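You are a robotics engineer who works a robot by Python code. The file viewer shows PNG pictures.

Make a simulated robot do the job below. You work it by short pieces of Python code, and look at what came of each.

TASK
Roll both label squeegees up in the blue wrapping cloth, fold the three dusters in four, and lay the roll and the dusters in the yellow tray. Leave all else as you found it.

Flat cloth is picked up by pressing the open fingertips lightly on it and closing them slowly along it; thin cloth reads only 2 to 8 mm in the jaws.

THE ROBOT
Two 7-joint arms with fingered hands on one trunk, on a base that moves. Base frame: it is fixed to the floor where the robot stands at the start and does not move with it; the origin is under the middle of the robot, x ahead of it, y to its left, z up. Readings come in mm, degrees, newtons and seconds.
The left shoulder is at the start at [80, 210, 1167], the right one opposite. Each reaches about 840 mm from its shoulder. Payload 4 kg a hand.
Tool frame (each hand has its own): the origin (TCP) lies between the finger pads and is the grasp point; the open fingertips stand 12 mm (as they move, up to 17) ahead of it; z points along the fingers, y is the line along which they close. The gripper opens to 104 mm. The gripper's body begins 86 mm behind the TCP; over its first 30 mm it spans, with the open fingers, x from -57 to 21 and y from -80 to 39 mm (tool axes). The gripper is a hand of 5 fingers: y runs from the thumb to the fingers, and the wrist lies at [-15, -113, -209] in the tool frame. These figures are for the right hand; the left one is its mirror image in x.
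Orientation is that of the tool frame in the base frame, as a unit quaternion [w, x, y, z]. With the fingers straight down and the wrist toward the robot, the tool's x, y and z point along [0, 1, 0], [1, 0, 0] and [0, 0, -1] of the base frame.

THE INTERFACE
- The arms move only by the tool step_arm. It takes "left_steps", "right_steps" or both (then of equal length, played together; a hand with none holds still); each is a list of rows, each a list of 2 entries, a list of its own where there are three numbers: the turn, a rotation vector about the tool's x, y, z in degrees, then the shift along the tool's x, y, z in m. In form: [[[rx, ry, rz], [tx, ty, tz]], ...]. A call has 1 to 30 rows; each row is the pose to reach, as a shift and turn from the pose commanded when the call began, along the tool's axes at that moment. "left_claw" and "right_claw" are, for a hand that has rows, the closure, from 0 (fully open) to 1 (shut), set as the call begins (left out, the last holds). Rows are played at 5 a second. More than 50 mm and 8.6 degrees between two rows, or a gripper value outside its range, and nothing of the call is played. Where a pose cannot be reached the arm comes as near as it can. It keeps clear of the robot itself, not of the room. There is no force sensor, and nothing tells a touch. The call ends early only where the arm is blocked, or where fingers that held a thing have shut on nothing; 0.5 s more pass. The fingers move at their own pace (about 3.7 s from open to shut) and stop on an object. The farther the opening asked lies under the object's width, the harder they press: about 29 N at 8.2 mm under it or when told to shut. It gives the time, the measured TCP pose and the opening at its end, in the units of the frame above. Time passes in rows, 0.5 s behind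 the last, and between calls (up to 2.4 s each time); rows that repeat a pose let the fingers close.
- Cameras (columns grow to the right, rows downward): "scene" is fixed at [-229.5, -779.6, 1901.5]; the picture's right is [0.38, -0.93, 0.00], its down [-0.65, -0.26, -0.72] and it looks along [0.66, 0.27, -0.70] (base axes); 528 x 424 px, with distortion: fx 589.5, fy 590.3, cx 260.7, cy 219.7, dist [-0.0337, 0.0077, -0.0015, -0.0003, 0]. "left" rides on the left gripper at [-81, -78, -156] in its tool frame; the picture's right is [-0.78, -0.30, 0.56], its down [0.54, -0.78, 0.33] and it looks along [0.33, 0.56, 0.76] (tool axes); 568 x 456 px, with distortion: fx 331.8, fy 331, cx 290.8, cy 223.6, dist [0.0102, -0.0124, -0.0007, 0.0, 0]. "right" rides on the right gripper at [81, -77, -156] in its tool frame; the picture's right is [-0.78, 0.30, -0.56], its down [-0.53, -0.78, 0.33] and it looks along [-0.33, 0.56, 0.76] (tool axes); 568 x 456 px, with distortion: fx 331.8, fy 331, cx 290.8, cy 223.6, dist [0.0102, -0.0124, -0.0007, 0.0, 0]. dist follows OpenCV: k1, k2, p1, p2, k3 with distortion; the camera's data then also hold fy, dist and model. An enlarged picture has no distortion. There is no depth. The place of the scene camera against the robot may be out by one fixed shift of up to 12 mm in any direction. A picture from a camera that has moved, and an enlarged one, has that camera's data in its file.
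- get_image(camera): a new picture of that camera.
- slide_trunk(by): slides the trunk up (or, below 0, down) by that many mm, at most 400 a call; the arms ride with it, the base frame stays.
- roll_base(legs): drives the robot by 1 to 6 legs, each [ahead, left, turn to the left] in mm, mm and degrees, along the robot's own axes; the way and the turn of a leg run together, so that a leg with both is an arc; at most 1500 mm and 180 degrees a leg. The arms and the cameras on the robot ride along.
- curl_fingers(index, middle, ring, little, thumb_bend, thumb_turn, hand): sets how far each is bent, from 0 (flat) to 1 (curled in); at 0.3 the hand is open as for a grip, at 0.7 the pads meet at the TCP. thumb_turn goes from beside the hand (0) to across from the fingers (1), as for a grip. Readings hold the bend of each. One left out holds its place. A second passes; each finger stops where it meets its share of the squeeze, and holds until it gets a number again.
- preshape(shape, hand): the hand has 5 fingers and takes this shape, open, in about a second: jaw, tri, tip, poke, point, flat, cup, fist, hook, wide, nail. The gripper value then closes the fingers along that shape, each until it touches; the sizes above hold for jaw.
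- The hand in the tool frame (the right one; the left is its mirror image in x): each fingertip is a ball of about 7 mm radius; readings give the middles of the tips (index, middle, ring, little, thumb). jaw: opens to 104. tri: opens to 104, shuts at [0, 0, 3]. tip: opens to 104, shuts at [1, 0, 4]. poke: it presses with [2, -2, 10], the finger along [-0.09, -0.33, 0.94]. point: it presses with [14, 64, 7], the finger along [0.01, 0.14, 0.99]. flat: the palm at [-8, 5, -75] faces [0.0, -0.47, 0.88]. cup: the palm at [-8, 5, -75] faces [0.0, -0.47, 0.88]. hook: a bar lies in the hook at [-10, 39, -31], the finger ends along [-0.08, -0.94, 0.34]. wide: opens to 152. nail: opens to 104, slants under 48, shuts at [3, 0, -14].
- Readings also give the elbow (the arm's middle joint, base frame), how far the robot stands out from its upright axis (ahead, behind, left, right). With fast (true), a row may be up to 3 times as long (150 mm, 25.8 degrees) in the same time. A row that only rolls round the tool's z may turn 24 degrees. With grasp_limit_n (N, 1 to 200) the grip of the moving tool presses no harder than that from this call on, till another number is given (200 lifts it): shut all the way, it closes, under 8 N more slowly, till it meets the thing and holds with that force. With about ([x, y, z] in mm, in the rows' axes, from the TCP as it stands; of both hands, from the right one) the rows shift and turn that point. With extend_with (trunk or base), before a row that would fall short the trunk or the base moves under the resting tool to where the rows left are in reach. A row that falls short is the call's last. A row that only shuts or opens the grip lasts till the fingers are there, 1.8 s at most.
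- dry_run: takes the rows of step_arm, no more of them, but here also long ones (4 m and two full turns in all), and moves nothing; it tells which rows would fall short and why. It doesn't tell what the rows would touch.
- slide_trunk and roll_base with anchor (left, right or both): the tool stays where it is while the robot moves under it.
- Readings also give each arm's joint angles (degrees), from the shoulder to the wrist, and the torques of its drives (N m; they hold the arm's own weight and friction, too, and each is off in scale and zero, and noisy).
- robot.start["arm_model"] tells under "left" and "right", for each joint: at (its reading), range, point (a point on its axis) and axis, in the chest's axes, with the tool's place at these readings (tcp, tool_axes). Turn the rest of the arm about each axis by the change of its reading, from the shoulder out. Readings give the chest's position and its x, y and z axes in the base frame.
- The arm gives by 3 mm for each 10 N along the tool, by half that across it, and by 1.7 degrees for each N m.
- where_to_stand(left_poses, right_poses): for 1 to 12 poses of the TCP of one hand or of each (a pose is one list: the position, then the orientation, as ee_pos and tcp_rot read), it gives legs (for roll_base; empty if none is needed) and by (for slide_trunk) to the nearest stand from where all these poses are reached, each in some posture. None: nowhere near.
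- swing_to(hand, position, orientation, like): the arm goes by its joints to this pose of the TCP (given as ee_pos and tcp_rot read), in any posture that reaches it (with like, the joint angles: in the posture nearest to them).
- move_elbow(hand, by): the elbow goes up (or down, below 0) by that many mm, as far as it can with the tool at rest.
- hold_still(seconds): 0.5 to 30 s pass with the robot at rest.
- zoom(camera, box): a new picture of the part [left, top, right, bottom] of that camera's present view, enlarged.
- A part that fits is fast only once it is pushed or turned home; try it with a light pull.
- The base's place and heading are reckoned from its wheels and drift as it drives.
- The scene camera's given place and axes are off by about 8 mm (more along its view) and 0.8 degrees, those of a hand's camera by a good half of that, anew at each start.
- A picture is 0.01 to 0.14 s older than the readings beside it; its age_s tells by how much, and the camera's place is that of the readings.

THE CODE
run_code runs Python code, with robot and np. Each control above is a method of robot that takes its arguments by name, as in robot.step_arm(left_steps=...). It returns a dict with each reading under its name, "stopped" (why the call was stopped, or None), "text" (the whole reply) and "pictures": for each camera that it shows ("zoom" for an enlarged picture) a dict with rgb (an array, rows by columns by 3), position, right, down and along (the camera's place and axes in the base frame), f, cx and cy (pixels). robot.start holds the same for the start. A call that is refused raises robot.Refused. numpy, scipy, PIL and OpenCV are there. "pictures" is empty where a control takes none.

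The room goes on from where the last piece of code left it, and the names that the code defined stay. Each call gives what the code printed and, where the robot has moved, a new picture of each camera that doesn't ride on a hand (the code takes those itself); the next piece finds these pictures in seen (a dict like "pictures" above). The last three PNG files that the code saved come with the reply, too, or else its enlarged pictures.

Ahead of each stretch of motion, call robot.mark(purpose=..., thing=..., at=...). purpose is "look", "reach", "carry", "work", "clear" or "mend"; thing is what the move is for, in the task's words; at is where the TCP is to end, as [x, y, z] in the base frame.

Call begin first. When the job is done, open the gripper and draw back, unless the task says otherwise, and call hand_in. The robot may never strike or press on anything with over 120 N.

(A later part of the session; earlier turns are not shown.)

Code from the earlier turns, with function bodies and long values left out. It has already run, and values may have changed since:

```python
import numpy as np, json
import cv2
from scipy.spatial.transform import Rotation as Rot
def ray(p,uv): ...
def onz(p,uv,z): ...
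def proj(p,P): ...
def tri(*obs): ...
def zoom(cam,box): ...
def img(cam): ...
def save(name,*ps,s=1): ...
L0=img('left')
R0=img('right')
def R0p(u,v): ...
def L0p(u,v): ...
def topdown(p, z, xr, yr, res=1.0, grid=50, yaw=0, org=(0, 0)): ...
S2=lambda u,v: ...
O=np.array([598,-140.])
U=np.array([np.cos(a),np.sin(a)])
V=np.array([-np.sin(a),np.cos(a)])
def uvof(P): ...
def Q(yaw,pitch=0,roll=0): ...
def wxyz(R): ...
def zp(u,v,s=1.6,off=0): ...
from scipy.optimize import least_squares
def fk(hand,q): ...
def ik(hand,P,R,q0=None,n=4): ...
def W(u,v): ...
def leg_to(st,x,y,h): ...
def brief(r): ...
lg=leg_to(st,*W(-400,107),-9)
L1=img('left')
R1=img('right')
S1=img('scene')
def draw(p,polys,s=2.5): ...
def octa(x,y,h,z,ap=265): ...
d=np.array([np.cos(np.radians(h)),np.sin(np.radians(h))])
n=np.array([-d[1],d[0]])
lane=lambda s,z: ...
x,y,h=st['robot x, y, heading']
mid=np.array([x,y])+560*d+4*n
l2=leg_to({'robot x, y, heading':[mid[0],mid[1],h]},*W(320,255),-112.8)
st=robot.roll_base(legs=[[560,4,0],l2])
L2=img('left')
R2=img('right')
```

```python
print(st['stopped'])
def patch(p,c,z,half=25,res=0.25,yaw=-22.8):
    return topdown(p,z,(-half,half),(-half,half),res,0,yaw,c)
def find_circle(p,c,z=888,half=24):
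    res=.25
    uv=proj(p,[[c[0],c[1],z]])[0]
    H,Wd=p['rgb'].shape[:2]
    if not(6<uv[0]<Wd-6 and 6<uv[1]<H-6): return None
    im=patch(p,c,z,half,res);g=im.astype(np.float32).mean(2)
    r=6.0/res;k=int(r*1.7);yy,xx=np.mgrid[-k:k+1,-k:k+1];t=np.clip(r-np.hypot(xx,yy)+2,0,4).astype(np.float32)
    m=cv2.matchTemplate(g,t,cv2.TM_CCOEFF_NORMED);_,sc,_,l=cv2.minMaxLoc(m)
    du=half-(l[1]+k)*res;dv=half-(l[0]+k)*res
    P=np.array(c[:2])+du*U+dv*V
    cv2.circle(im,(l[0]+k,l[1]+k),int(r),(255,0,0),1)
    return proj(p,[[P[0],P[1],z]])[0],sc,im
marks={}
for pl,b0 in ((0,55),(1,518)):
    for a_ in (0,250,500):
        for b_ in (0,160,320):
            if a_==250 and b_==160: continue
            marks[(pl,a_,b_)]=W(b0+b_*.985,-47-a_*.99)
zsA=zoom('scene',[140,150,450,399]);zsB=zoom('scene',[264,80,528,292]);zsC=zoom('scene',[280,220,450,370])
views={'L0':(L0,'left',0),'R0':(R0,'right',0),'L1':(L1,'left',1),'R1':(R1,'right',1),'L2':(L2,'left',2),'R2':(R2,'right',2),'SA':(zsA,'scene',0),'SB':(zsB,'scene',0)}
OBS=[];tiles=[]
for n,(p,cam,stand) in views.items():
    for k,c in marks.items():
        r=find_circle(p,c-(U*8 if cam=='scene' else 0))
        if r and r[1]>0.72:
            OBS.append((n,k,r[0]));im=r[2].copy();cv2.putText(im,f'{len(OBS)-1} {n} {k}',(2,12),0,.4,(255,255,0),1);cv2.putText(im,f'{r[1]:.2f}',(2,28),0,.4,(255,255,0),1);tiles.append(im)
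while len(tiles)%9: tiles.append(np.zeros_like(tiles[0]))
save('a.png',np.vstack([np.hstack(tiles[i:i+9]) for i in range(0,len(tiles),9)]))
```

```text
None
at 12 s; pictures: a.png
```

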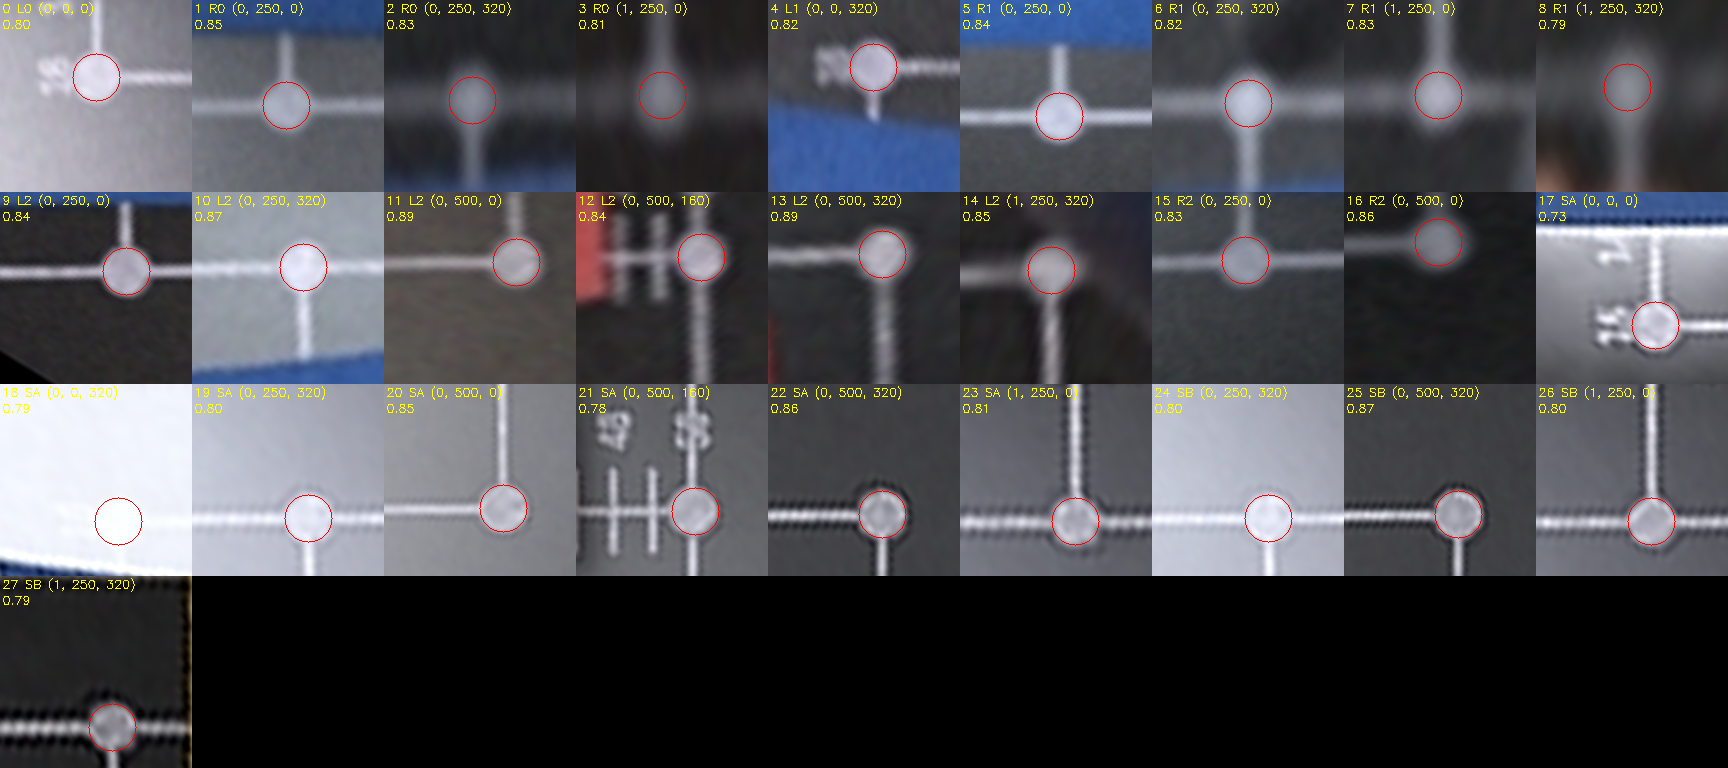

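```python
def corr(p,c):
    q=dict(p);R=np.stack([p['right'],p['down'],p['along']],1)
    u_,_,vt=np.linalg.svd(R);R=u_@vt
    q['position']=np.array(p['position'])+R@c[:3]
    R2_=R@cv2.Rodrigues(np.radians(np.array(c[3:6],float)))[0]
    q['right'],q['down'],q['along']=R2_.T
    return q
def moved(p,s):
    q=dict(p);R=cv2.Rodrigues(np.array([0,0,np.radians(s[2])]))[0];c=np.array([700,-200,0.])
    q['position']=R@(np.array(p['position'])-c)+c+[s[0],s[1],0]
    for k in('right','down','along'): q[k]=R@p[k]
    return q
def markpos(x,k):
    pl,a_,b_=k;yaw=np.radians(x[3]);u=np.array([np.cos(yaw),np.sin(yaw),0]);v=np.array([-np.sin(yaw),np.cos(yaw),0])
    return x[:3]+u*(b_*x[5]+pl*x[7])-v*(a_*x[4]+pl*x[6])+np.array([0,0,pl*x[8]])
CI={'left':9,'right':15,'scene':21};SI={0:27,1:30}
x0=np.r_[W(60,-47),888,-22.8,1,1,0,463,0,np.zeros(24)]
def campose(x,p,cam,stand):
    q=corr(p,x[CI[cam]:CI[cam]+6])
    if stand in SI and cam!='scene': q=moved(q,x[SI[stand]:SI[stand]+3])
    return q
def resid(x):
    r=[];cp={n:campose(x,*v) for n,v in views.items()}
    for n,k,uv in OBS: r+=list((proj(cp[n],markpos(x,k))[0]-uv)/(0.5*max(1,cp[n]['f']/700)))
    r+=list(x[9:12]/3)+list(x[12:15]/.3)+list(x[15:18]/3)+list(x[18:21]/.3)+list(x[21:24]/15)+list(x[24:27]/1.0)
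    r+=list(x[27:30]/[10,10,1])+list((x[30:33]-x[27:30])/[3,3,.4])+[x[6]/3,x[8]/1.]
    return np.array(r)
def solve():
    global X
    r=least_squares(resid,X if 'X' in globals() else x0,x_scale='jac',loss='soft_l1');X=r.x
    sd=np.sqrt(np.diag(np.linalg.inv(r.jac.T@r.jac)))
    with np.printoptions(precision=3,suppress=True):
        print('platen',X[:9],'\n sd',sd[:9]);print('L',X[9:15],'R',X[15:21],'S',X[21:27],'st',X[27:33])
    print('rms',np.sqrt(np.mean(r.fun[:2*len(OBS)]**2)),'max',np.abs(r.fun[:2*len(OBS)]).max())
solve()
```

```text
platen [ 632.202 -207.89   885.801  -22.083    0.995    0.995    0.05   468.21
    0.087] 
 sd [2.727 2.783 4.755 0.278 0.007 0.008 0.704 3.719 0.833]
L [-0.314  1.6   -2.535 -0.399 -0.061  0.145] R [ 0.509 -0.581  3.478 -0.034  0.099  0.272] S [ 7.921 -8.768  4.588  0.148  0.199 -0.582] st [ 0.157 -2.866  0.693  2.554 -2.886  0.855]
rms 0.21598312303056838 max 0.5258321969386088
at 12 s; pictures: none, as the robot has not moved
```

```python
_res0=resid
def resid(x): return np.r_[_res0(x),(x[4]-1)/.002,(x[5]-1)/.002]
solve()
def setframe():
    global FO,FR,FYAW
    FO=X[:3].copy();FYAW=X[3]-90;FR=Rot.from_euler('z',FYAW,degrees=True).as_matrix()
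setframe()
def toB(p): return FO+np.asarray(p,float)@FR.T
def toW(P): return (np.asarray(P,float)-FO)@FR
def wc(p,cam):
    "camera record, calibrated, in the work frame"
    q=corr(p,X[CI[cam]:CI[cam]+6]);q['position']=toW(q['position'])
    for k in('right','down','along'): q[k]=q[k]@FR
    return q
def cam(c): return wc(img(c),c)
def zm(c,box): return wc(zoom(c,box),c)
def zat(c,P,half,base=None):
    "zoom on work point P, half = half width in mm"
    p=base or cam(c);uv=proj(p,P)[0];dist=(np.array(P)-p['position'])@p['along']
    H,Wd=p['rgb'].shape[:2];w=min(max(half*p['f']/dist,Wd/12+1),Wd/2);h=w*H/Wd
    u=np.clip(uv[0],w,Wd-w);v=np.clip(uv[1],h,H-h)
    return zm(c,[u-w,v-h,u+w,v+h])
def td(p,h,ar,br,res=0.5,grid=50): return topdown(p,h,ar,br,res,grid)
Lw=cam('left');Sw=cam('scene');Rw=cam('right')
zl=zat('left',[400,170,10],150);zs=zat('scene',[400,170,10],170)
save('a.png',zl,zs,s=1.7)
save('b.png',td(zl,18,(290,520),(0,340),.4,20),td(zs,18,(290,520),(0,340),.4,20))
zs3=zat('scene',[140,160,0],260);zs4=zat('scene',[380,600,0],280)
save('c.png',td(zs3,0,(-70,330),(-50,370),.5,50),td(Lw,0,(-70,330),(-50,370),.5,50))
print(toW([972.2,-18.9,0]),toW(st['left_ee_pos']),toW(st['right_ee_pos']),Sw['position'])
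```

```text
platen [ 632.712 -207.528  883.497  -22.085    1.       1.       0.042  470.415
    0.095] 
 sd [2.719 2.735 3.238 0.278 0.002 0.002 0.7   1.535 0.831]
L [-0.741  2.182 -2.253 -0.397 -0.077  0.144] R [ 0.601 -0.198  3.704 -0.044  0.08   0.284] S [ 9.166 -7.589 -0.394  0.15   0.187 -0.576] st [-1.045 -3.044  0.695  2.782 -2.966  0.865]
rms 0.1957882089953061 max 0.49525571454842066
[-302.4  243.7 -883.5] [125.7 200.9 317.5] [ 125.4 -197.9  274.4] [ 857.5 -573.8 1023.7]
at 12 s; pictures: a.png, b.png, c.png
```

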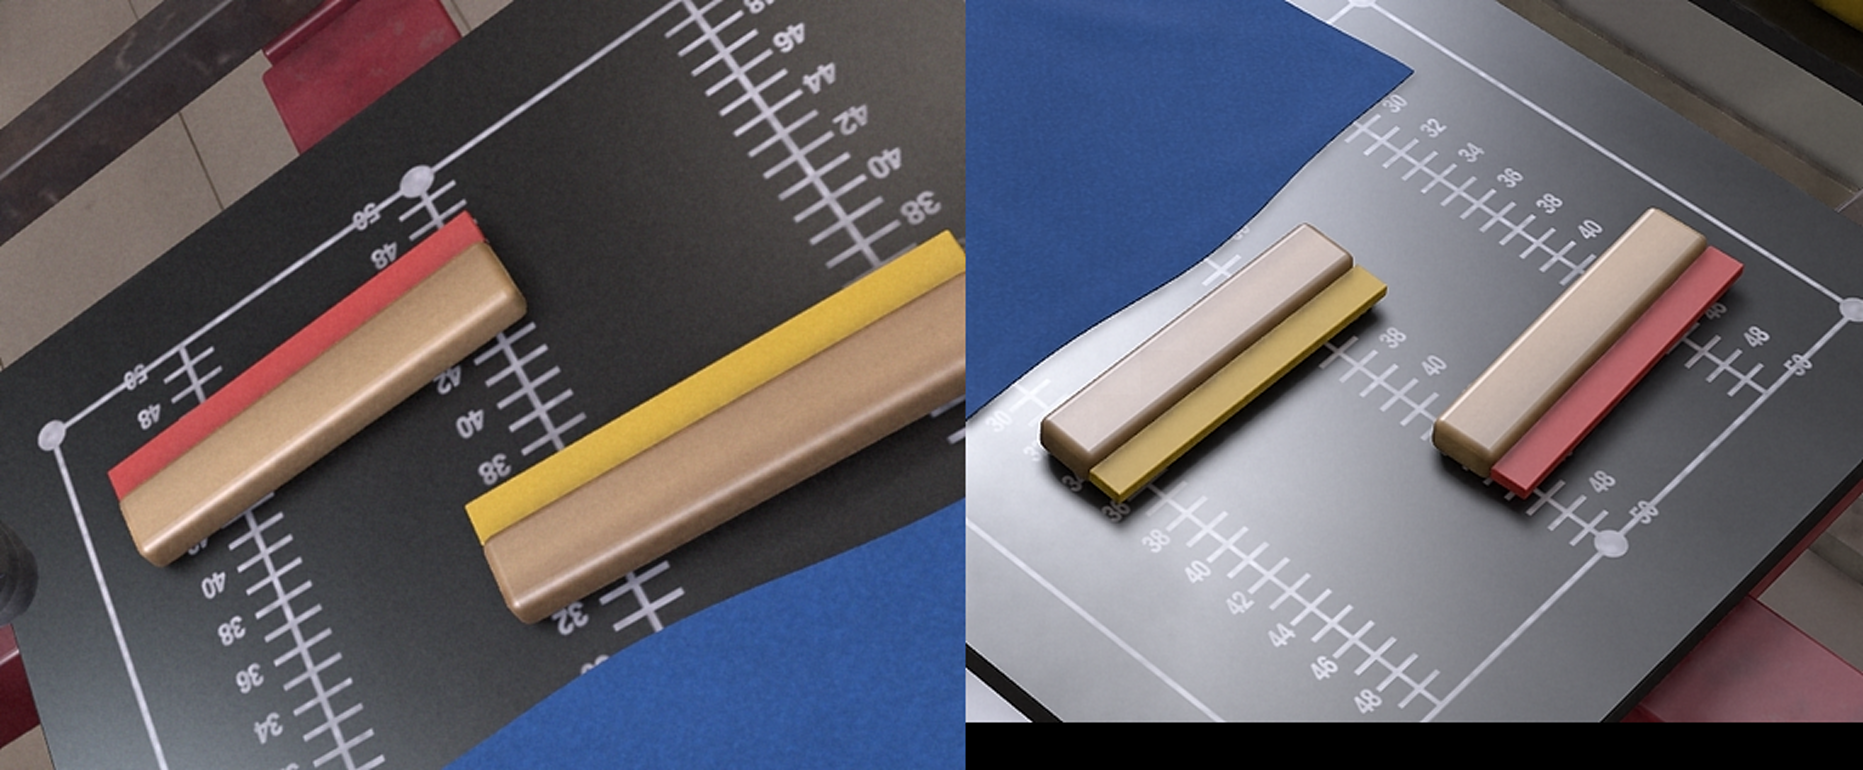

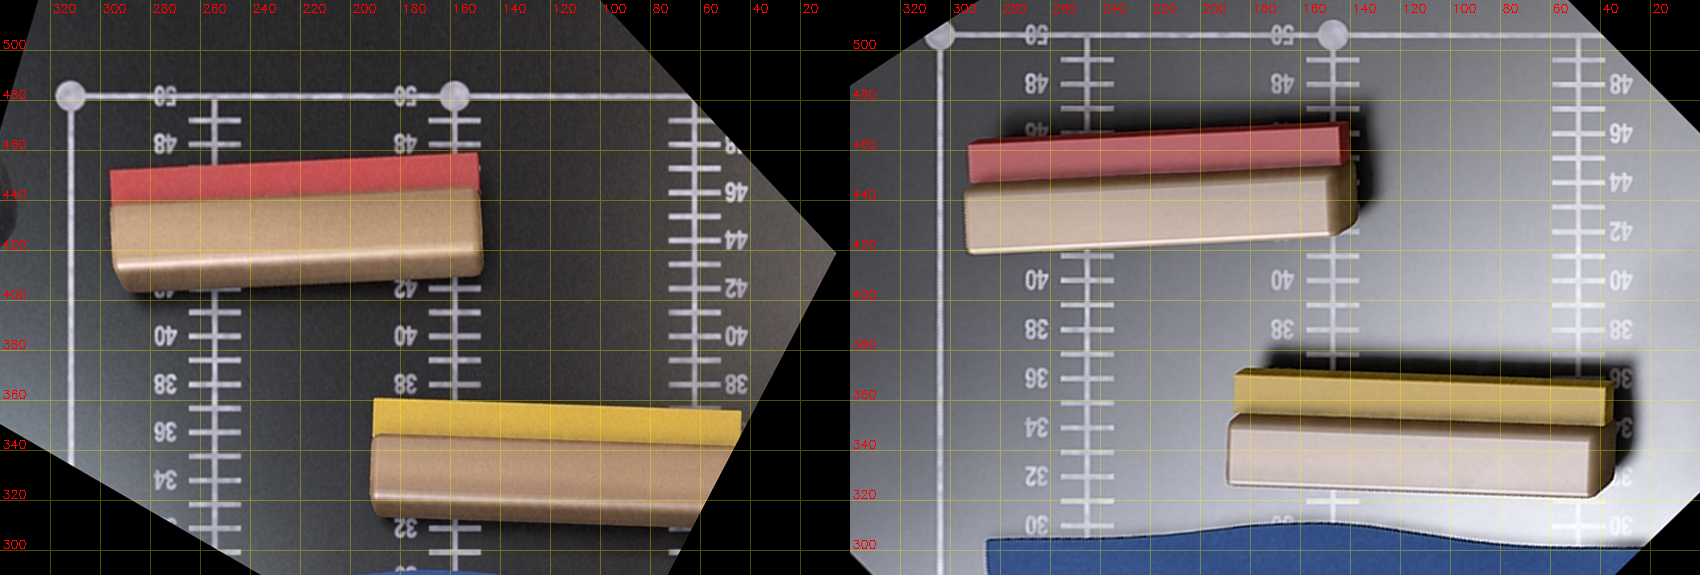

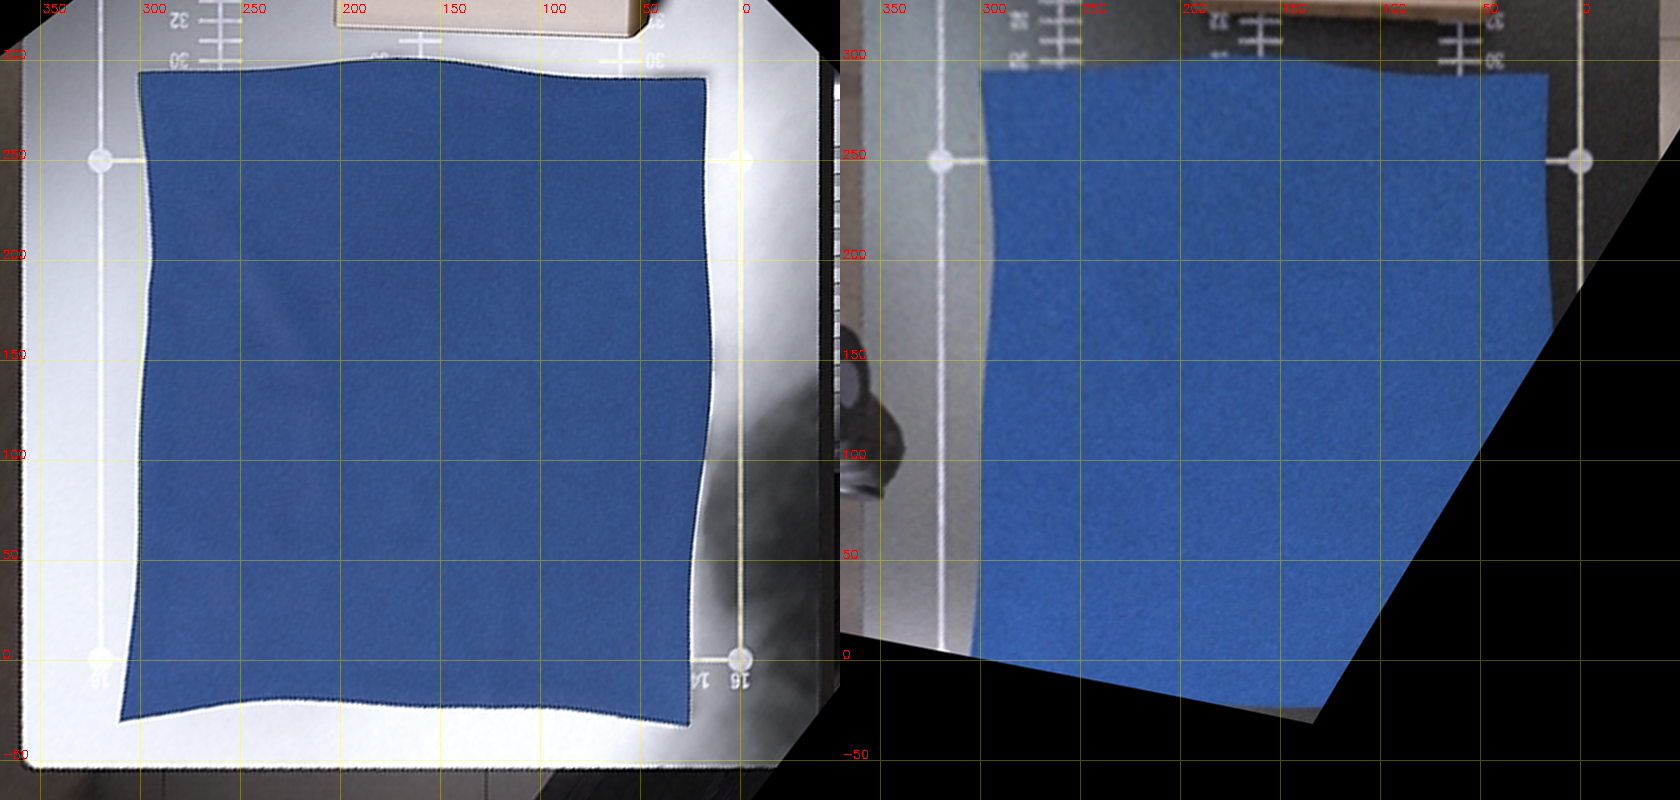

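```python
def px(u,v,s,off=0): return ((u-off+.5)/s-.5,(v+.5)/s-.5)
for n,l,s_ in [('redL',(109,472),(1743,267)),('redR',(467,212),(1526,491)),('yelL',(466,507),(1386,284)),('yelR',(950,229),(1120,494))]:
    print(n,tri((zl,px(*l,1.7)),(zs,px(*s_,1.7,965.6))))
def box(c,yaw,a0,a1,h0,h1,L=150):
    R=Rot.from_euler('z',yaw,degrees=True).as_matrix();out=[]
    for b in(-L/2,L/2): out.append(np.array([[a0,b,h0],[a1,b,h0],[a1,b,h1],[a0,b,h1],[a0,b,h0]])@R.T+c)
    for a_,h in((a0,h0),(a1,h0),(a1,h1),(a0,h1)): out.append(np.array([[a_,-L/2,h],[a_,L/2,h]])@R.T+c)
    return [(o,(0,255,0)) for o in out]
z5=zat('scene',[350,50,10],60);z6=zat('left',[350,190,10],50)
save('a.png',z5,z6,s=1.7)
save('b.png',td(zs4,0,(250,600),(400,850),.5,50),td(zs4,75,(250,600),(400,850),.5,50))
```

```text
redL (array([459.5, 299.2,   9.1]), [0.2, 0.2])
redR (array([466.3, 150.2,   8.9]), [0.5, 0.5])
yelL (array([365.8, 192.1,  10. ]), [0.4, 0.4])
yelR (array([361.1,  42.4,  10.2]), [0.7, 0.7])
at 12 s; pictures: a.png, b.png
```

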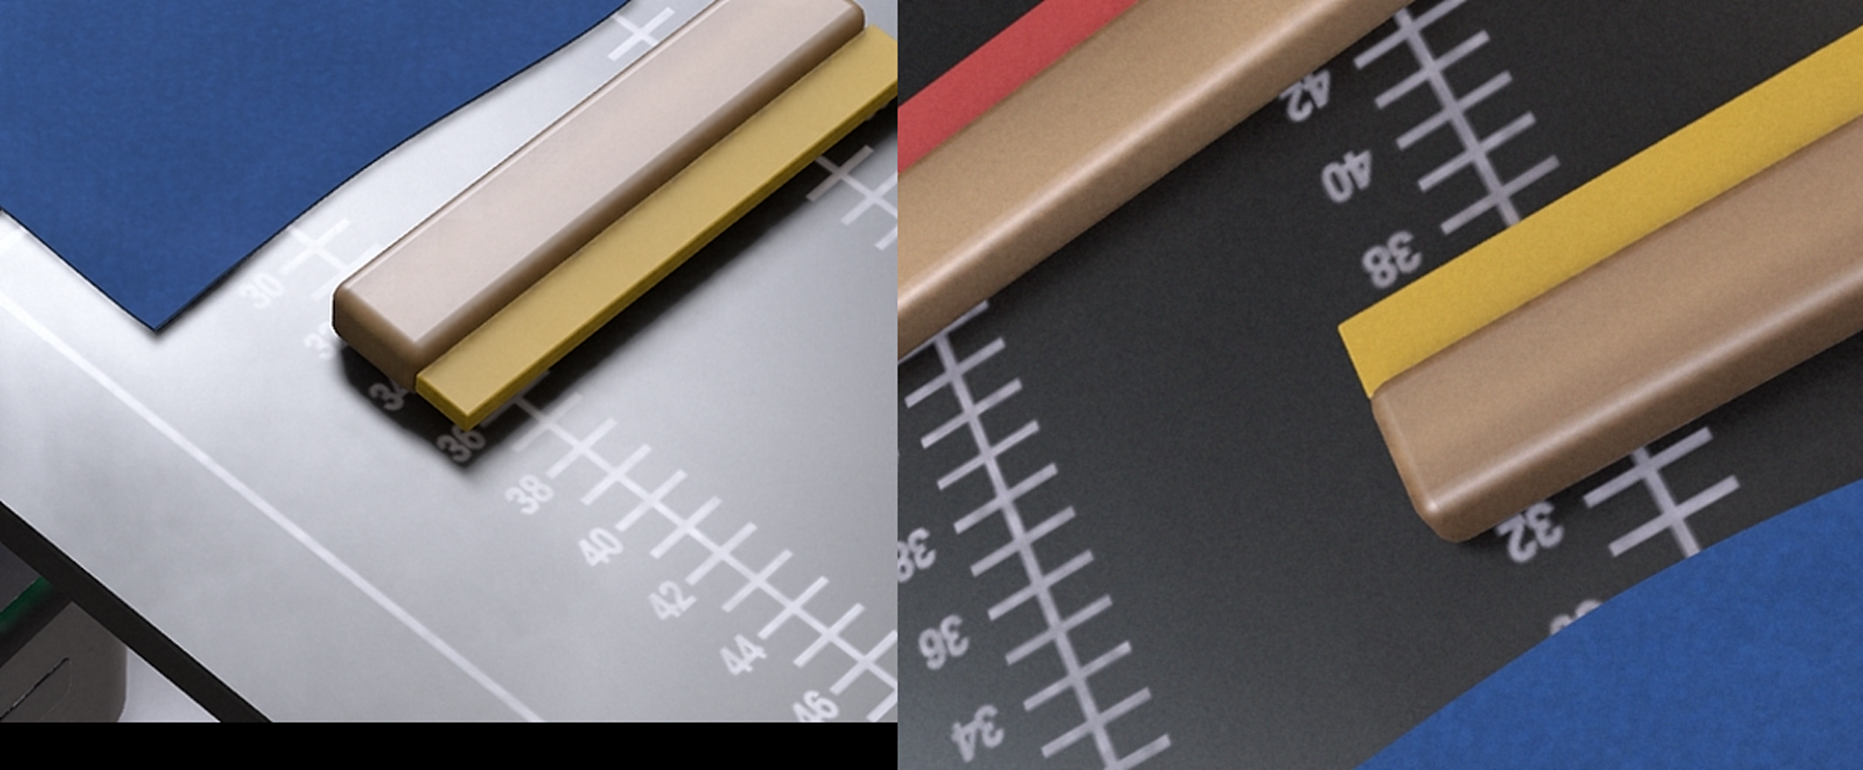

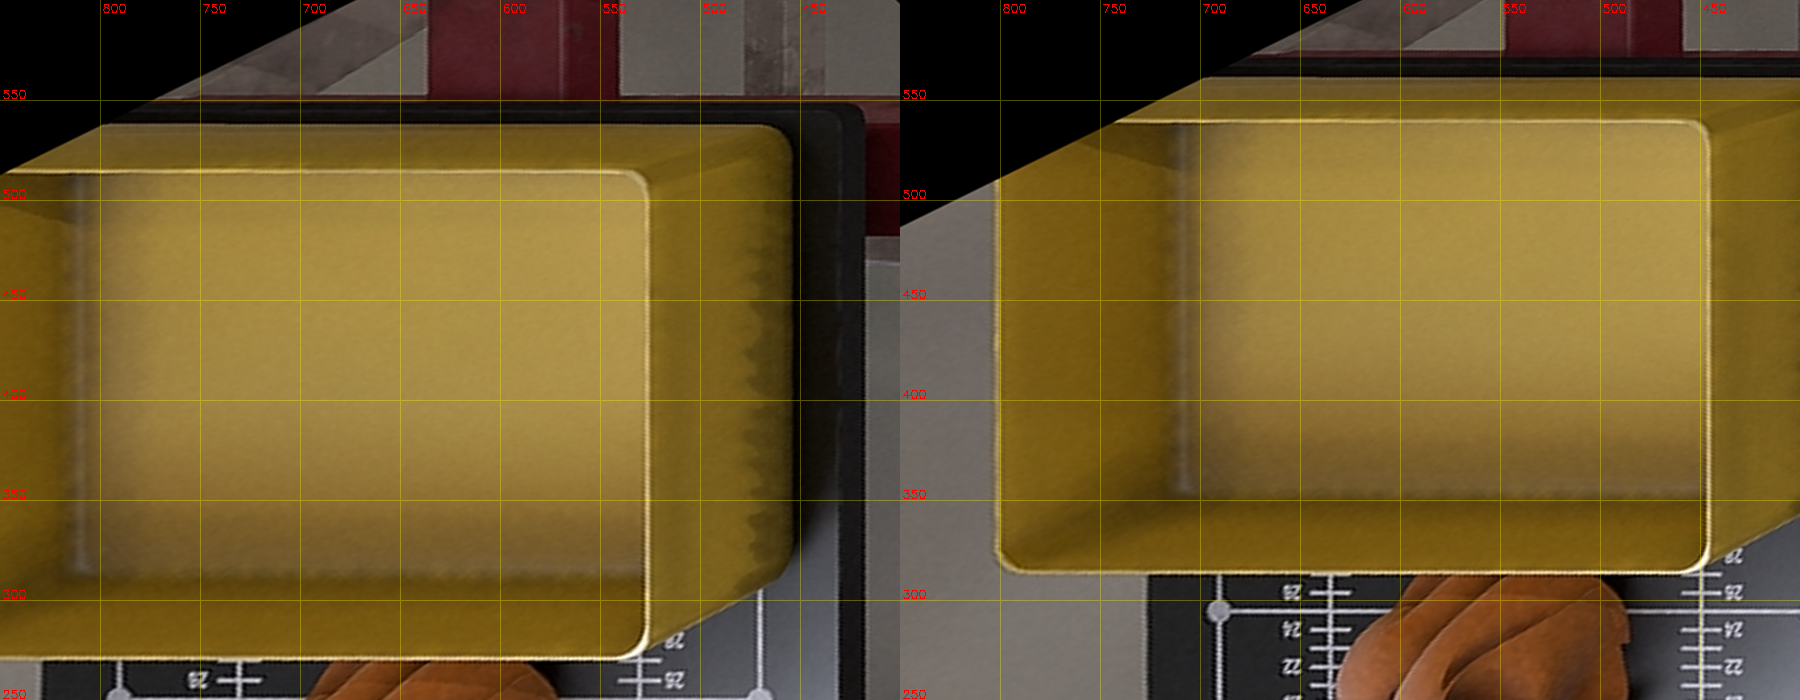

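```python
from scipy.interpolate import PchipInterpolator
FRr=lambda: Rot.from_matrix(FR)
def meas(st,hand):
    q=st[hand+'_tcp_rot'];return np.array(st[hand+'_ee_pos'],float),Rot.from_quat([q[1],q[2],q[3],q[0]])
CMD={h:meas(st,h) for h in('left','right')}
R00=Q(0)
def ypr(Rb):
    Rw=FRr().inv()*Rb
    # Q = Rz(yaw) * Rx_world(roll) * Ry_world(-pitch) * R00
    e=(Rw*R00.inv()).as_euler('ZXY',degrees=True);return np.array([e[0],-e[2],e[1]])
def RW(yaw,pitch,roll): return Rot.from_euler('ZXY',[yaw,roll,-pitch],degrees=True)*R00
def cur(hand): p,R=CMD[hand];return np.r_[toW(p),ypr(R)]
def now(hand): p,R=meas(st,hand);return np.r_[toW(p),ypr(R)]
def tips(hand):
    p,R=meas(st,hand);return toW(p+R.apply(np.array(st[hand+'_fingertips'])))
def full(w,last):
    w=list(w);return np.array(w+list(last[len(w):]),float)
def curve(hand,wps,start=None):
    P=[cur(hand) if start is None else start]
    for w in wps: P.append(full(w,P[-1]))
    P=np.array(P);d=np.diff(P,axis=0)
    seg=np.maximum(np.maximum(np.linalg.norm(d[:,:3],axis=1),np.linalg.norm(d[:,3:],axis=1)*5.5),1e-3)
    s=np.r_[0,np.cumsum(seg)]
    f=PchipInterpolator(s,P,axis=0) if len(P)>2 else (lambda t:P[0]+np.outer(t/s[-1],P[1]-P[0]))
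    D=f(np.linspace(0,s[-1],400));dd=np.diff(D,axis=0)
    ss=np.r_[0,np.cumsum(np.maximum(np.maximum(np.linalg.norm(dd[:,:3],axis=1),np.linalg.norm(dd[:,3:],axis=1)*5.5),1e-9))]
    return D,ss
def ease(n):
    k=min(3,max(1,n//3));w=np.array([min(1,(i+1)/(k+.5),(n-i)/(k+.5)) for i in range(n)]);return np.cumsum(w)/w.sum()
def nrows(L,v):
    n=1
    while np.diff(np.r_[0,ease(n)]).max()*L>v: n+=1
    return n
def plan(left=None,right=None,v=42,n=None):
    C={h:curve(h,w) for h,w in(('left',left),('right',right)) if w is not None}
    n=n or max(nrows(c[1][-1],v) for c in C.values())
    return {h:np.stack([np.interp(ease(n)*c[1][-1],c[1],c[0][:,i]) for i in range(6)],1) for h,c in C.items()}
def rows(hand,poses):
    p0,R0_=CMD[hand];out=[]
    for w in poses:
        Rb=FRr()*RW(*w[3:6])
        out.append([[round(float(x),3) for x in (R0_.inv()*Rb).as_rotvec(degrees=True)],[round(float(x),5) for x in R0_.inv().apply(toB(w[:3])-p0)/1000]])
    return out
def dry(pl):
    r=robot.dry_run(**{h+'_steps':rows(h,p) for h,p in pl.items()});print(r['text']);return r
def play(pl,lc=None,rc=None,quiet=False,**kw):
    global st
    n=len(next(iter(pl.values())))
    for i in range(0,n,30):
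        a={h+'_steps':rows(h,p[i:i+30]) for h,p in pl.items()}
        if i==0:
            if lc is not None: a['left_claw']=float(lc)
            if rc is not None: a['right_claw']=float(rc)
        st=robot.step_arm(**a,**kw)
        extra=[l for l in st['text'].split('\n') if l and not l.startswith(('left_','right_','time_s','trunk travel','robot x','stands out','chest'))]
        bad=False
        for h,p in pl.items():
            w=p[i:i+30][-1];CMD[h]=(toB(w[:3]),FRr()*RW(*w[3:6]))
            if np.linalg.norm(CMD[h][0]-meas(st,h)[0])>9: bad=True
        if st['stopped'] or extra or bad: print('!!',st['stopped'],extra,'off' if bad else '')
        if st['stopped'] or bad:
            for h in pl: CMD[h]=meas(st,h)
            show();raise RuntimeError('move fell short')
    if not quiet: show(*pl.keys())
    return st
def show(*hs):
    for h in hs or('left','right'): print(f"t={st['time_s']} {h} now",now(h),'err',now(h)[:3]-cur(h)[:3],'open',st[h+'_opening'])
def go(left=None,right=None,v=42,n=None,lc=None,rc=None,**kw): return play(plan(left,right,v,n),lc,rc,**kw)
def mark(purpose,thing,at): robot.mark(purpose=purpose,thing=thing,at=[round(float(x),1) for x in toB(at[:3])])
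print(cur('left'),cur('right'));print(RW(0,30,0).as_matrix(),RW(0,0,20).as_matrix())
dry(plan(right=[[342,118,19,-1.8,0,0],[442,224,19,2.6,0,0],[442,224,80],[85,161,35,0,0,0],[-5,50,17,0,0,0]],n=30))
dry(plan(left=[[400,330,100,0,0,0],[442,224,19,2.6,0,0],[85,161,35,0,0,0],[-5,280,17,0,0,0]],n=30))
```

```text
[125.7 200.9 317.5   3.7  -0.1   0.3] [ 125.4 -197.9  274.4    4.    -0.3   -0.1]
[[ 0.   0.9  0.5]
 [ 1.   0.   0. ]
 [ 0.   0.5 -0.9]] [[ 0.   1.   0. ]
 [ 0.9  0.   0.3]
 [ 0.3  0.  -0.9]]
right hand would fall short: row 20, 21, 22, 23, 24, 25, 26, 27, 28, 29, 30 (row 20: the arm would meet the other arm; short by 14.0 mm and 0.0 degrees; another posture of the arm reaches the last pose; with extend_with the robot looks for a place from which the rows are in reach)
right fingertips at the last pose, as now bent (base frame): [[666.0, -278.0, 898.0], [650.0, -273.0, 897.0], [634.0, -266.0, 901.0], [621.0, -259.0, 920.0], [704.0, -167.0, 899.0]]
left hand would fall short: row 14, 15, 16 (row 14: joint 4 at its end (1 is at the shoulder); short by 8.0 mm and 0.0 degrees; another posture of the arm reaches the last pose; with extend_with the robot looks for a place from which the rows are in reach)
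left fingertips at the last pose, as now bent (base frame): [[867.0, -360.0, 898.0], [883.0, -367.0, 897.0], [898.0, -374.0, 901.0], [913.0, -377.0, 920.0], [917.0, -253.0, 898.0]]
at 12 s; pictures: scene
```

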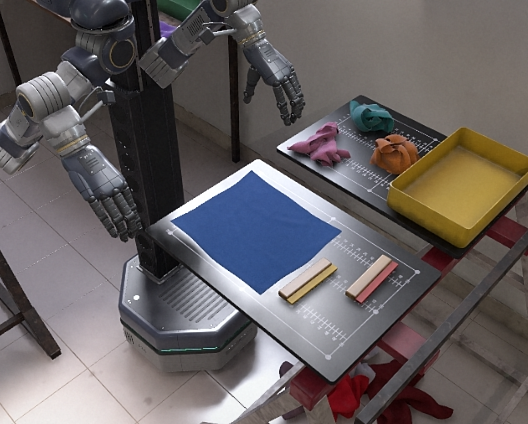

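```python
pl=plan(right=[[250,20,170,0,0,0],[342,118,75,-1.8,0,0]],left=[[70,340,240,0,0,0],[30,410,140,0,0,0]])
r=dry(pl)
if 'short' not in r['text']:
    mark('reach','yellow-bladed label squeegee',[342,118,75])
    play(pl,lc=0.55,rc=0.38)
    print(st['right_fingertips'],st['left_fingertips'],st['right_bend'],st['left_bend'],st['chest position'])
    L3=img('left');R3=img('right')
    save('a.png',L3,R3,s=1.6)
```

```text
every row is in reach
left fingertips at the last pose, as now bent (base frame): [[975.0, -441.0, 1020.0], [990.0, -448.0, 1019.0], [1006.0, -455.0, 1023.0], [1021.0, -458.0, 1042.0], [1025.0, -335.0, 1021.0]]
right fingertips at the last pose, as now bent (base frame): [[596.0, -624.0, 957.0], [580.0, -618.0, 956.0], [565.0, -611.0, 960.0], [552.0, -603.0, 979.0], [638.0, -515.0, 958.0]]
!! None ["left joints allow a turn about the tool's z of: [30.0, -30.0]", "right joints allow a turn about the tool's z of: [100.0, -100.0]"] 
t=16.1 left now [ 30.2 410.8 139.4  -0.2   0.2   0.2] err [ 0.2  0.8 -0.6] open 46.6
t=16.1 right now [341.7 118.8  76.5  -1.9  -0.1  -0. ] err [-0.3  0.8  1.5] open 64.3
[[6.5, 39.6, 3.9], [-11.7, 38.9, 3.3], [-26.7, 40.2, 0.1], [-41.3, 42.0, -11.4], [0.3, -40.4, 2.7]] [[-6.1, 30.3, 4.4], [10.8, 30.7, 3.7], [27.0, 31.5, -0.4], [41.4, 32.6, -12.3], [0.6, -31.4, 2.6]] [0.45, 0.45, 0.45, 0.45, 0.46, 1.0] [0.52, 0.52, 0.52, 0.52, 0.52, 1.0] [968.3, -22.9, 1286.6]
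at 16 s; pictures: scene, a.png
```

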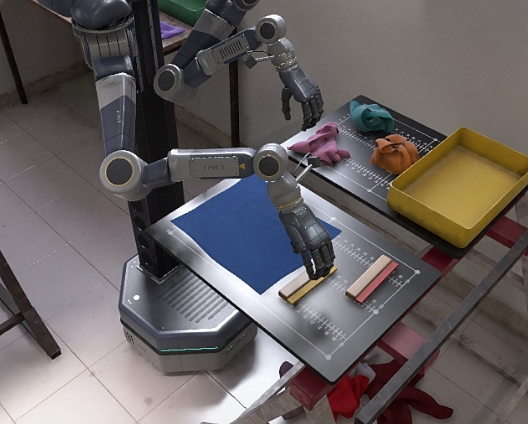

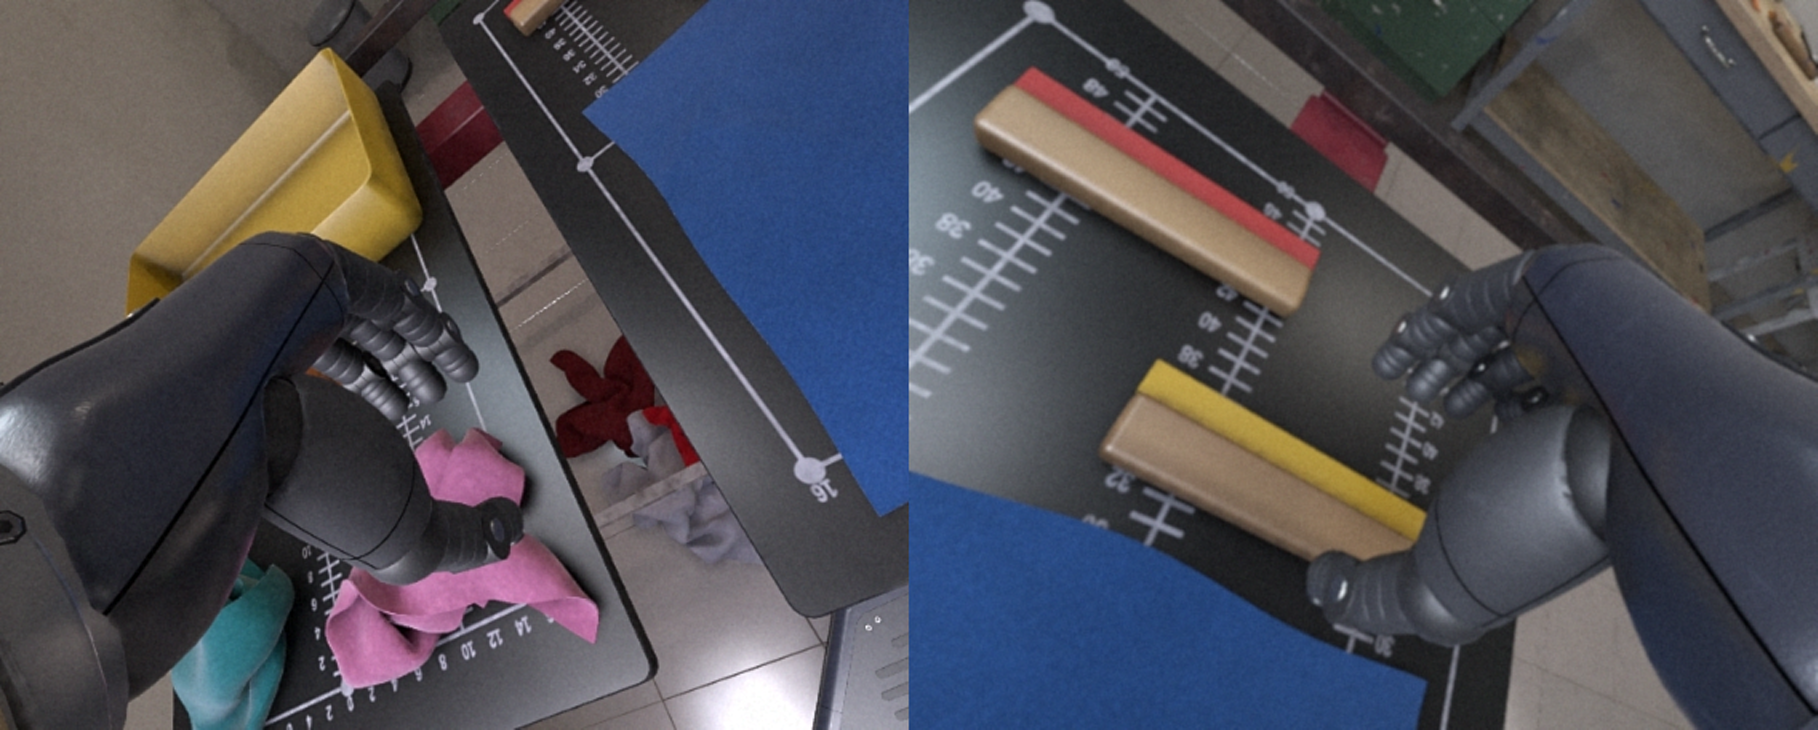

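```python
def addview(n,p,c,thr=.78):
    views[n]=(p,c,2);q=corr(p,X[CI[c]:CI[c]+6]);k0=len(OBS)
    for k in marks:
        P=markpos(X,k);r=find_circle(q,P[:2],P[2],18)
        if r and r[1]>thr and np.linalg.norm(r[0]-proj(q,P)[0])<7: OBS.append((n,k,r[0]));print(n,k,round(r[1],2),r[0]-proj(q,P)[0])
addview('L3',L3,'left');addview('R3',R3,'right')
solve();setframe()
print(cur('right'),cur('left'))
def tipdraw(p,hand,s=2):
    im=cv2.resize(p['rgb'],None,fx=s,fy=s,interpolation=cv2.INTER_CUBIC)
    for hd in ([hand] if isinstance(hand,str) else hand):
      for T in tips(hd):
        uv=(proj(p,T)[0]+.5)*s-.5;r=7*p['f']/((T-p['position'])@p['along'])*s
        if r>0: cv2.circle(im,(int(round(uv[0])),int(round(uv[1]))),int(round(r)),(255,0,0),1,cv2.LINE_AA)
    return im
save('a.png',tipdraw(zat('scene',now('right')[:3],80),'right',1.7),tipdraw(zat('scene',now('left')[:3],80),'left',1.7))
save('b.png',tipdraw(zat('right',now('right')[:3],70),'right',1.6),tipdraw(zat('left',now('left')[:3],70),'left',1.6))
```

```text
L3 (0, 0, 320) 0.81 [2.3 1.3]
L3 (0, 250, 320) 0.84 [1.3 0.6]
L3 (0, 500, 320) 0.88 [0.8 0.5]
L3 (1, 250, 0) 0.85 [0.8 0.6]
R3 (0, 500, 160) 0.82 [-0.9 -1.1]
R3 (0, 500, 320) 0.83 [-3.8 -1.9]
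platen [ 631.24  -208.038  883.688  -21.72     1.       1.001    0.022  470.745
    0.126] 
 sd [2.484 2.372 3.39  0.09  0.001 0.001 0.58  0.86  0.651]
L [-1.186  1.372 -2.867 -0.602 -0.147 -0.12 ] R [0.042 0.097 5.53  0.204 0.084 0.274] S [15.274 -7.623 -1.551  0.152 -0.06  -0.838] st [-3.201 -4.451  0.943 -0.364 -3.933  1.125]
rms 0.24704716720971973 max 0.6712727434029944
[341.7 117.   74.8  -2.2  -0.    0. ] [ 31.6 411.  139.8  -0.4  -0.    0. ]
at 16 s; pictures: a.png, b.png
```

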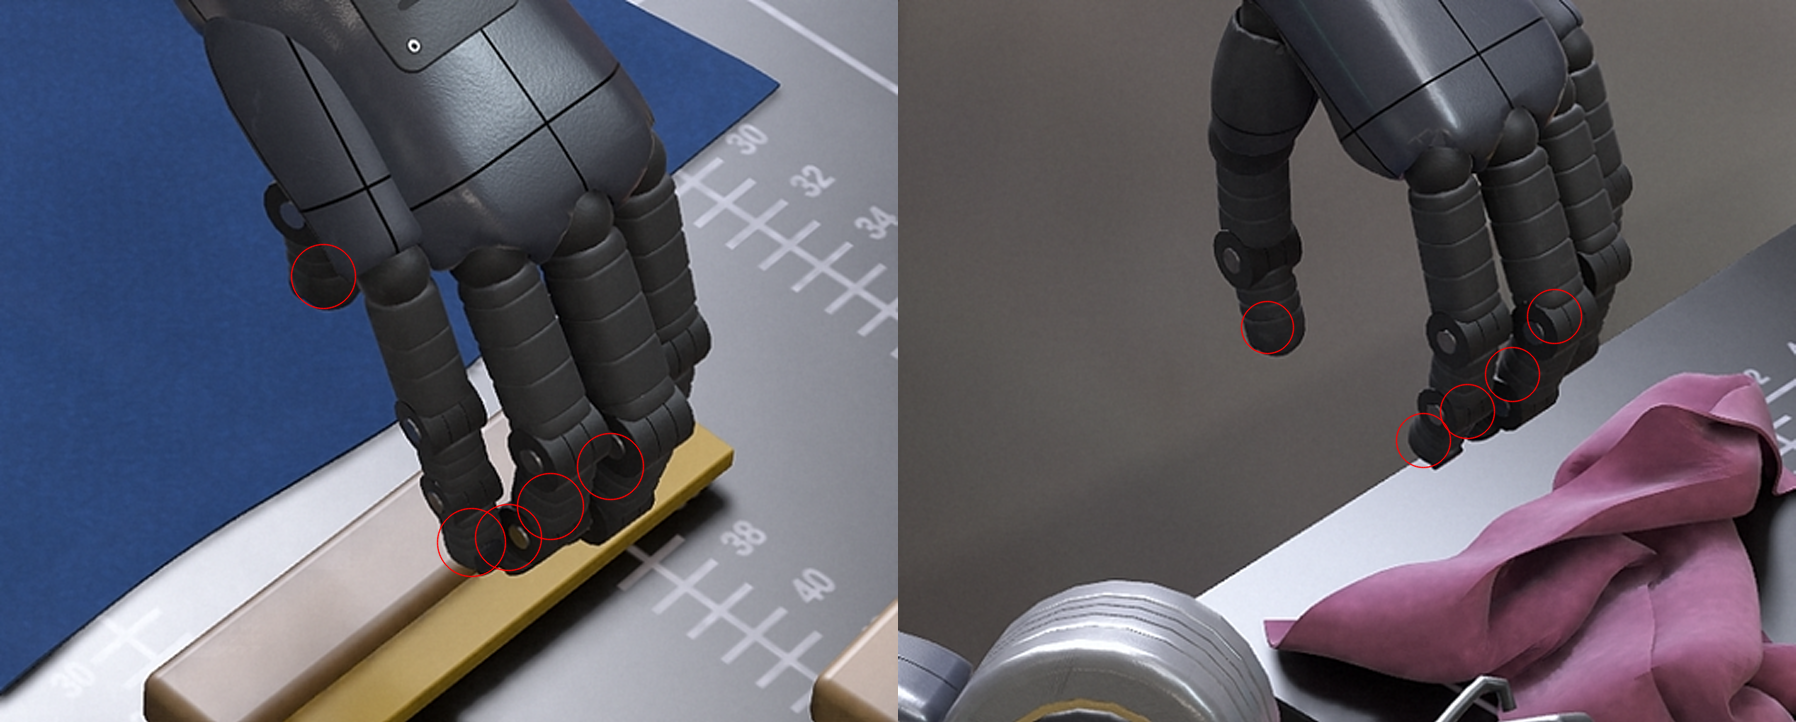

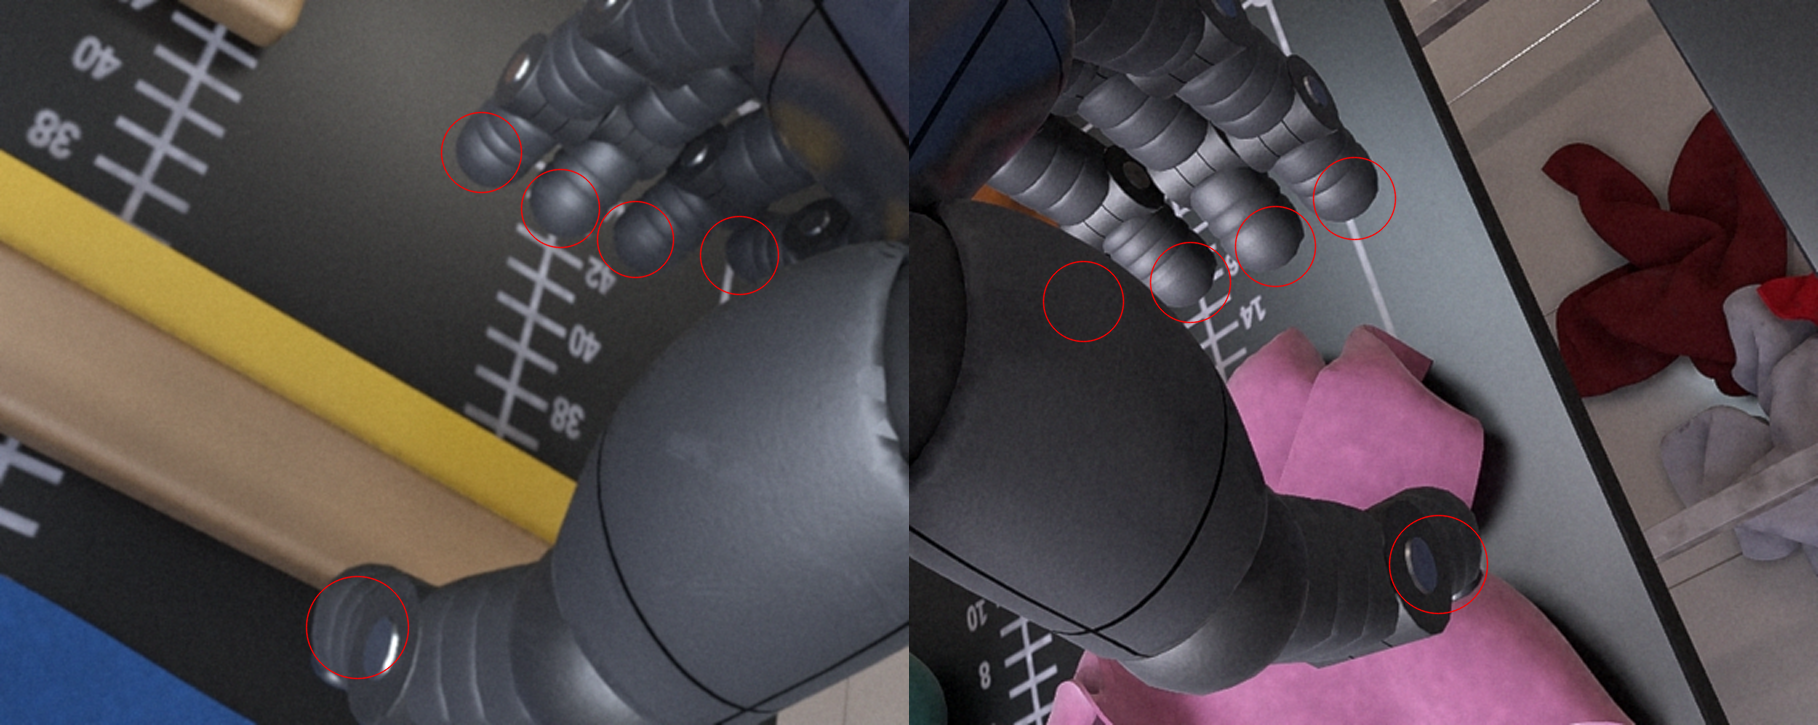

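```python
def unwc(q,c):
    # back to a raw record
    p=dict(q);R=FR@np.stack([q['right'],q['down'],q['along']],1);cc=X[CI[c]:CI[c]+6]
    R=R@cv2.Rodrigues(np.radians(cc[3:6]))[0].T
    p['position']=toB(q['position'])-R@cc[:3];p['right'],p['down'],p['along']=R.T;return p
TOBS=[]
def addtip(q,c,hand,i,uv,sig): TOBS.append((unwc(q,c),c,toB(tips(hand)[i]),np.array(uv),sig))
q=zat('right',now('right')[:3],70)
for i,uv in enumerate([(488,153),(563,203),(642,236)]): addtip(q,'right','right',i,px(*uv,1.6),2.5)
q=zat('left',now('left')[:3],70)
for i,uv in enumerate([(1345,188),(1268,236),(1184,277)]): addtip(q,'left','left',i,px(*uv,1.6,909),2.5)
addtip(zat('scene',now('right')[:3],80),'scene','right',4,px(323,277,1.7),2.5)
addtip(zat('scene',now('left')[:3],80),'scene','left',4,px(1274,325,1.7,897.6),2.5)
_res1=resid
def resid(x):
    r=[(proj(corr(p,x[CI[c]:CI[c]+6]),P)[0]-uv)/sig for p,c,P,uv,sig in TOBS]
    return np.r_[_res1(x),np.concatenate(r)]
solve();setframe();print(resid(X)[-16:]);print(cur('right'),cur('left'))
save('a.png',td(cam('right'),10,(290,520),(0,340),.4,20))
```

```text
platen [ 631.552 -207.261  882.832  -21.666    1.       1.001   -0.069  470.645
    0.128] 
 sd [0.738 0.621 0.834 0.071 0.001 0.001 0.572 0.81  0.636]
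L [ 0.283  2.832 -2.628 -0.589 -0.231 -0.181] R [-0.993  0.718  5.715  0.211  0.09   0.224] S [16.397 -7.911 -0.605  0.136 -0.131 -0.886] st [-1.87  -4.07   0.946  0.703 -3.53   1.145]
rms 0.2616158272297288 max 0.6955341660047907
[-0.2 -1.   0.8  0.4 -0.4  0.   0.4  0.5  0.1  0.4 -0.1 -0.8  0.5 -0.2
 -0.8  0.2]
[342.7 116.7  75.7  -2.2  -0.    0. ] [ 32.8 410.9 140.7  -0.4  -0.    0. ]
at 16 s; pictures: a.png
```

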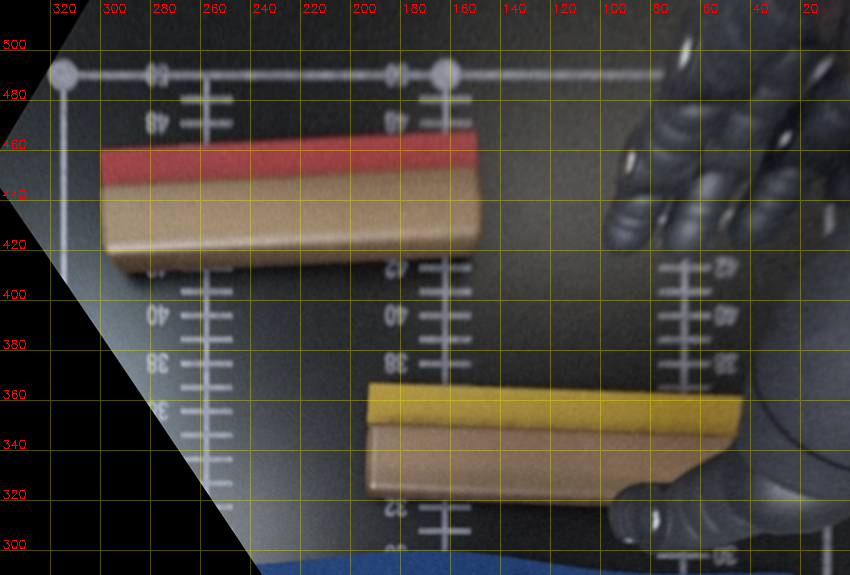

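```python
def hold(hands,n,lc=None,rc=None,**kw):
    return play({h:np.array([cur(h)]*n) for h in hands},lc,rc,**kw)
_play=play
mark('reach','yellow-bladed label squeegee',[342.5,120,11.5])
go(right=[[342.5,120,11.5,-1.8,0,0]],v=25)
print(st['right_joint torques'],tips('right'))
hold(['right'],2,rc=0.75,grasp_limit_n=12)
print(st['right_joint torques'],tips('right'),st['right_bend'])
save('a.png',zat('right',now('right')[:3],90),zat('scene',now('right')[:3],80),s=1.6)
```

```text
!! None ["right joints allow a turn about the tool's z of: [90.0, -90.0]"] 
t=17.4 right now [342.2 120.7  12.8  -1.9   0.1   0.1] err [-0.3  0.7  1.3] open 64.3
[0.27, 16.72, 5.25, 3.35, -0.46, 0.96, -0.04] [[382.  125.9   8.9]
 [380.7 107.8   9.5]
 [381.5  92.7  12.7]
 [382.9  78.1  24.1]
 [301.9 122.4  10. ]]
!! None ["right joints allow a turn about the tool's z of: [90.0, -90.0]"] 
t=18.9 right now [342.7 121.4  15.1  -1.9   0.2   0. ] err [0.2 1.4 3.6] open 35.7
[0.14, 14.49, 4.02, 2.13, -0.33, 0.55, -0.08] [[366.8 126.4  11.3]
 [368.6 109.9  10.6]
 [362.8  93.4  15.4]
 [362.   78.2  27. ]
 [318.9 121.7  13.2]] [0.57, 0.56, 0.6, 0.62, 0.55, 1.0]
at 19 s; pictures: scene, a.png
```

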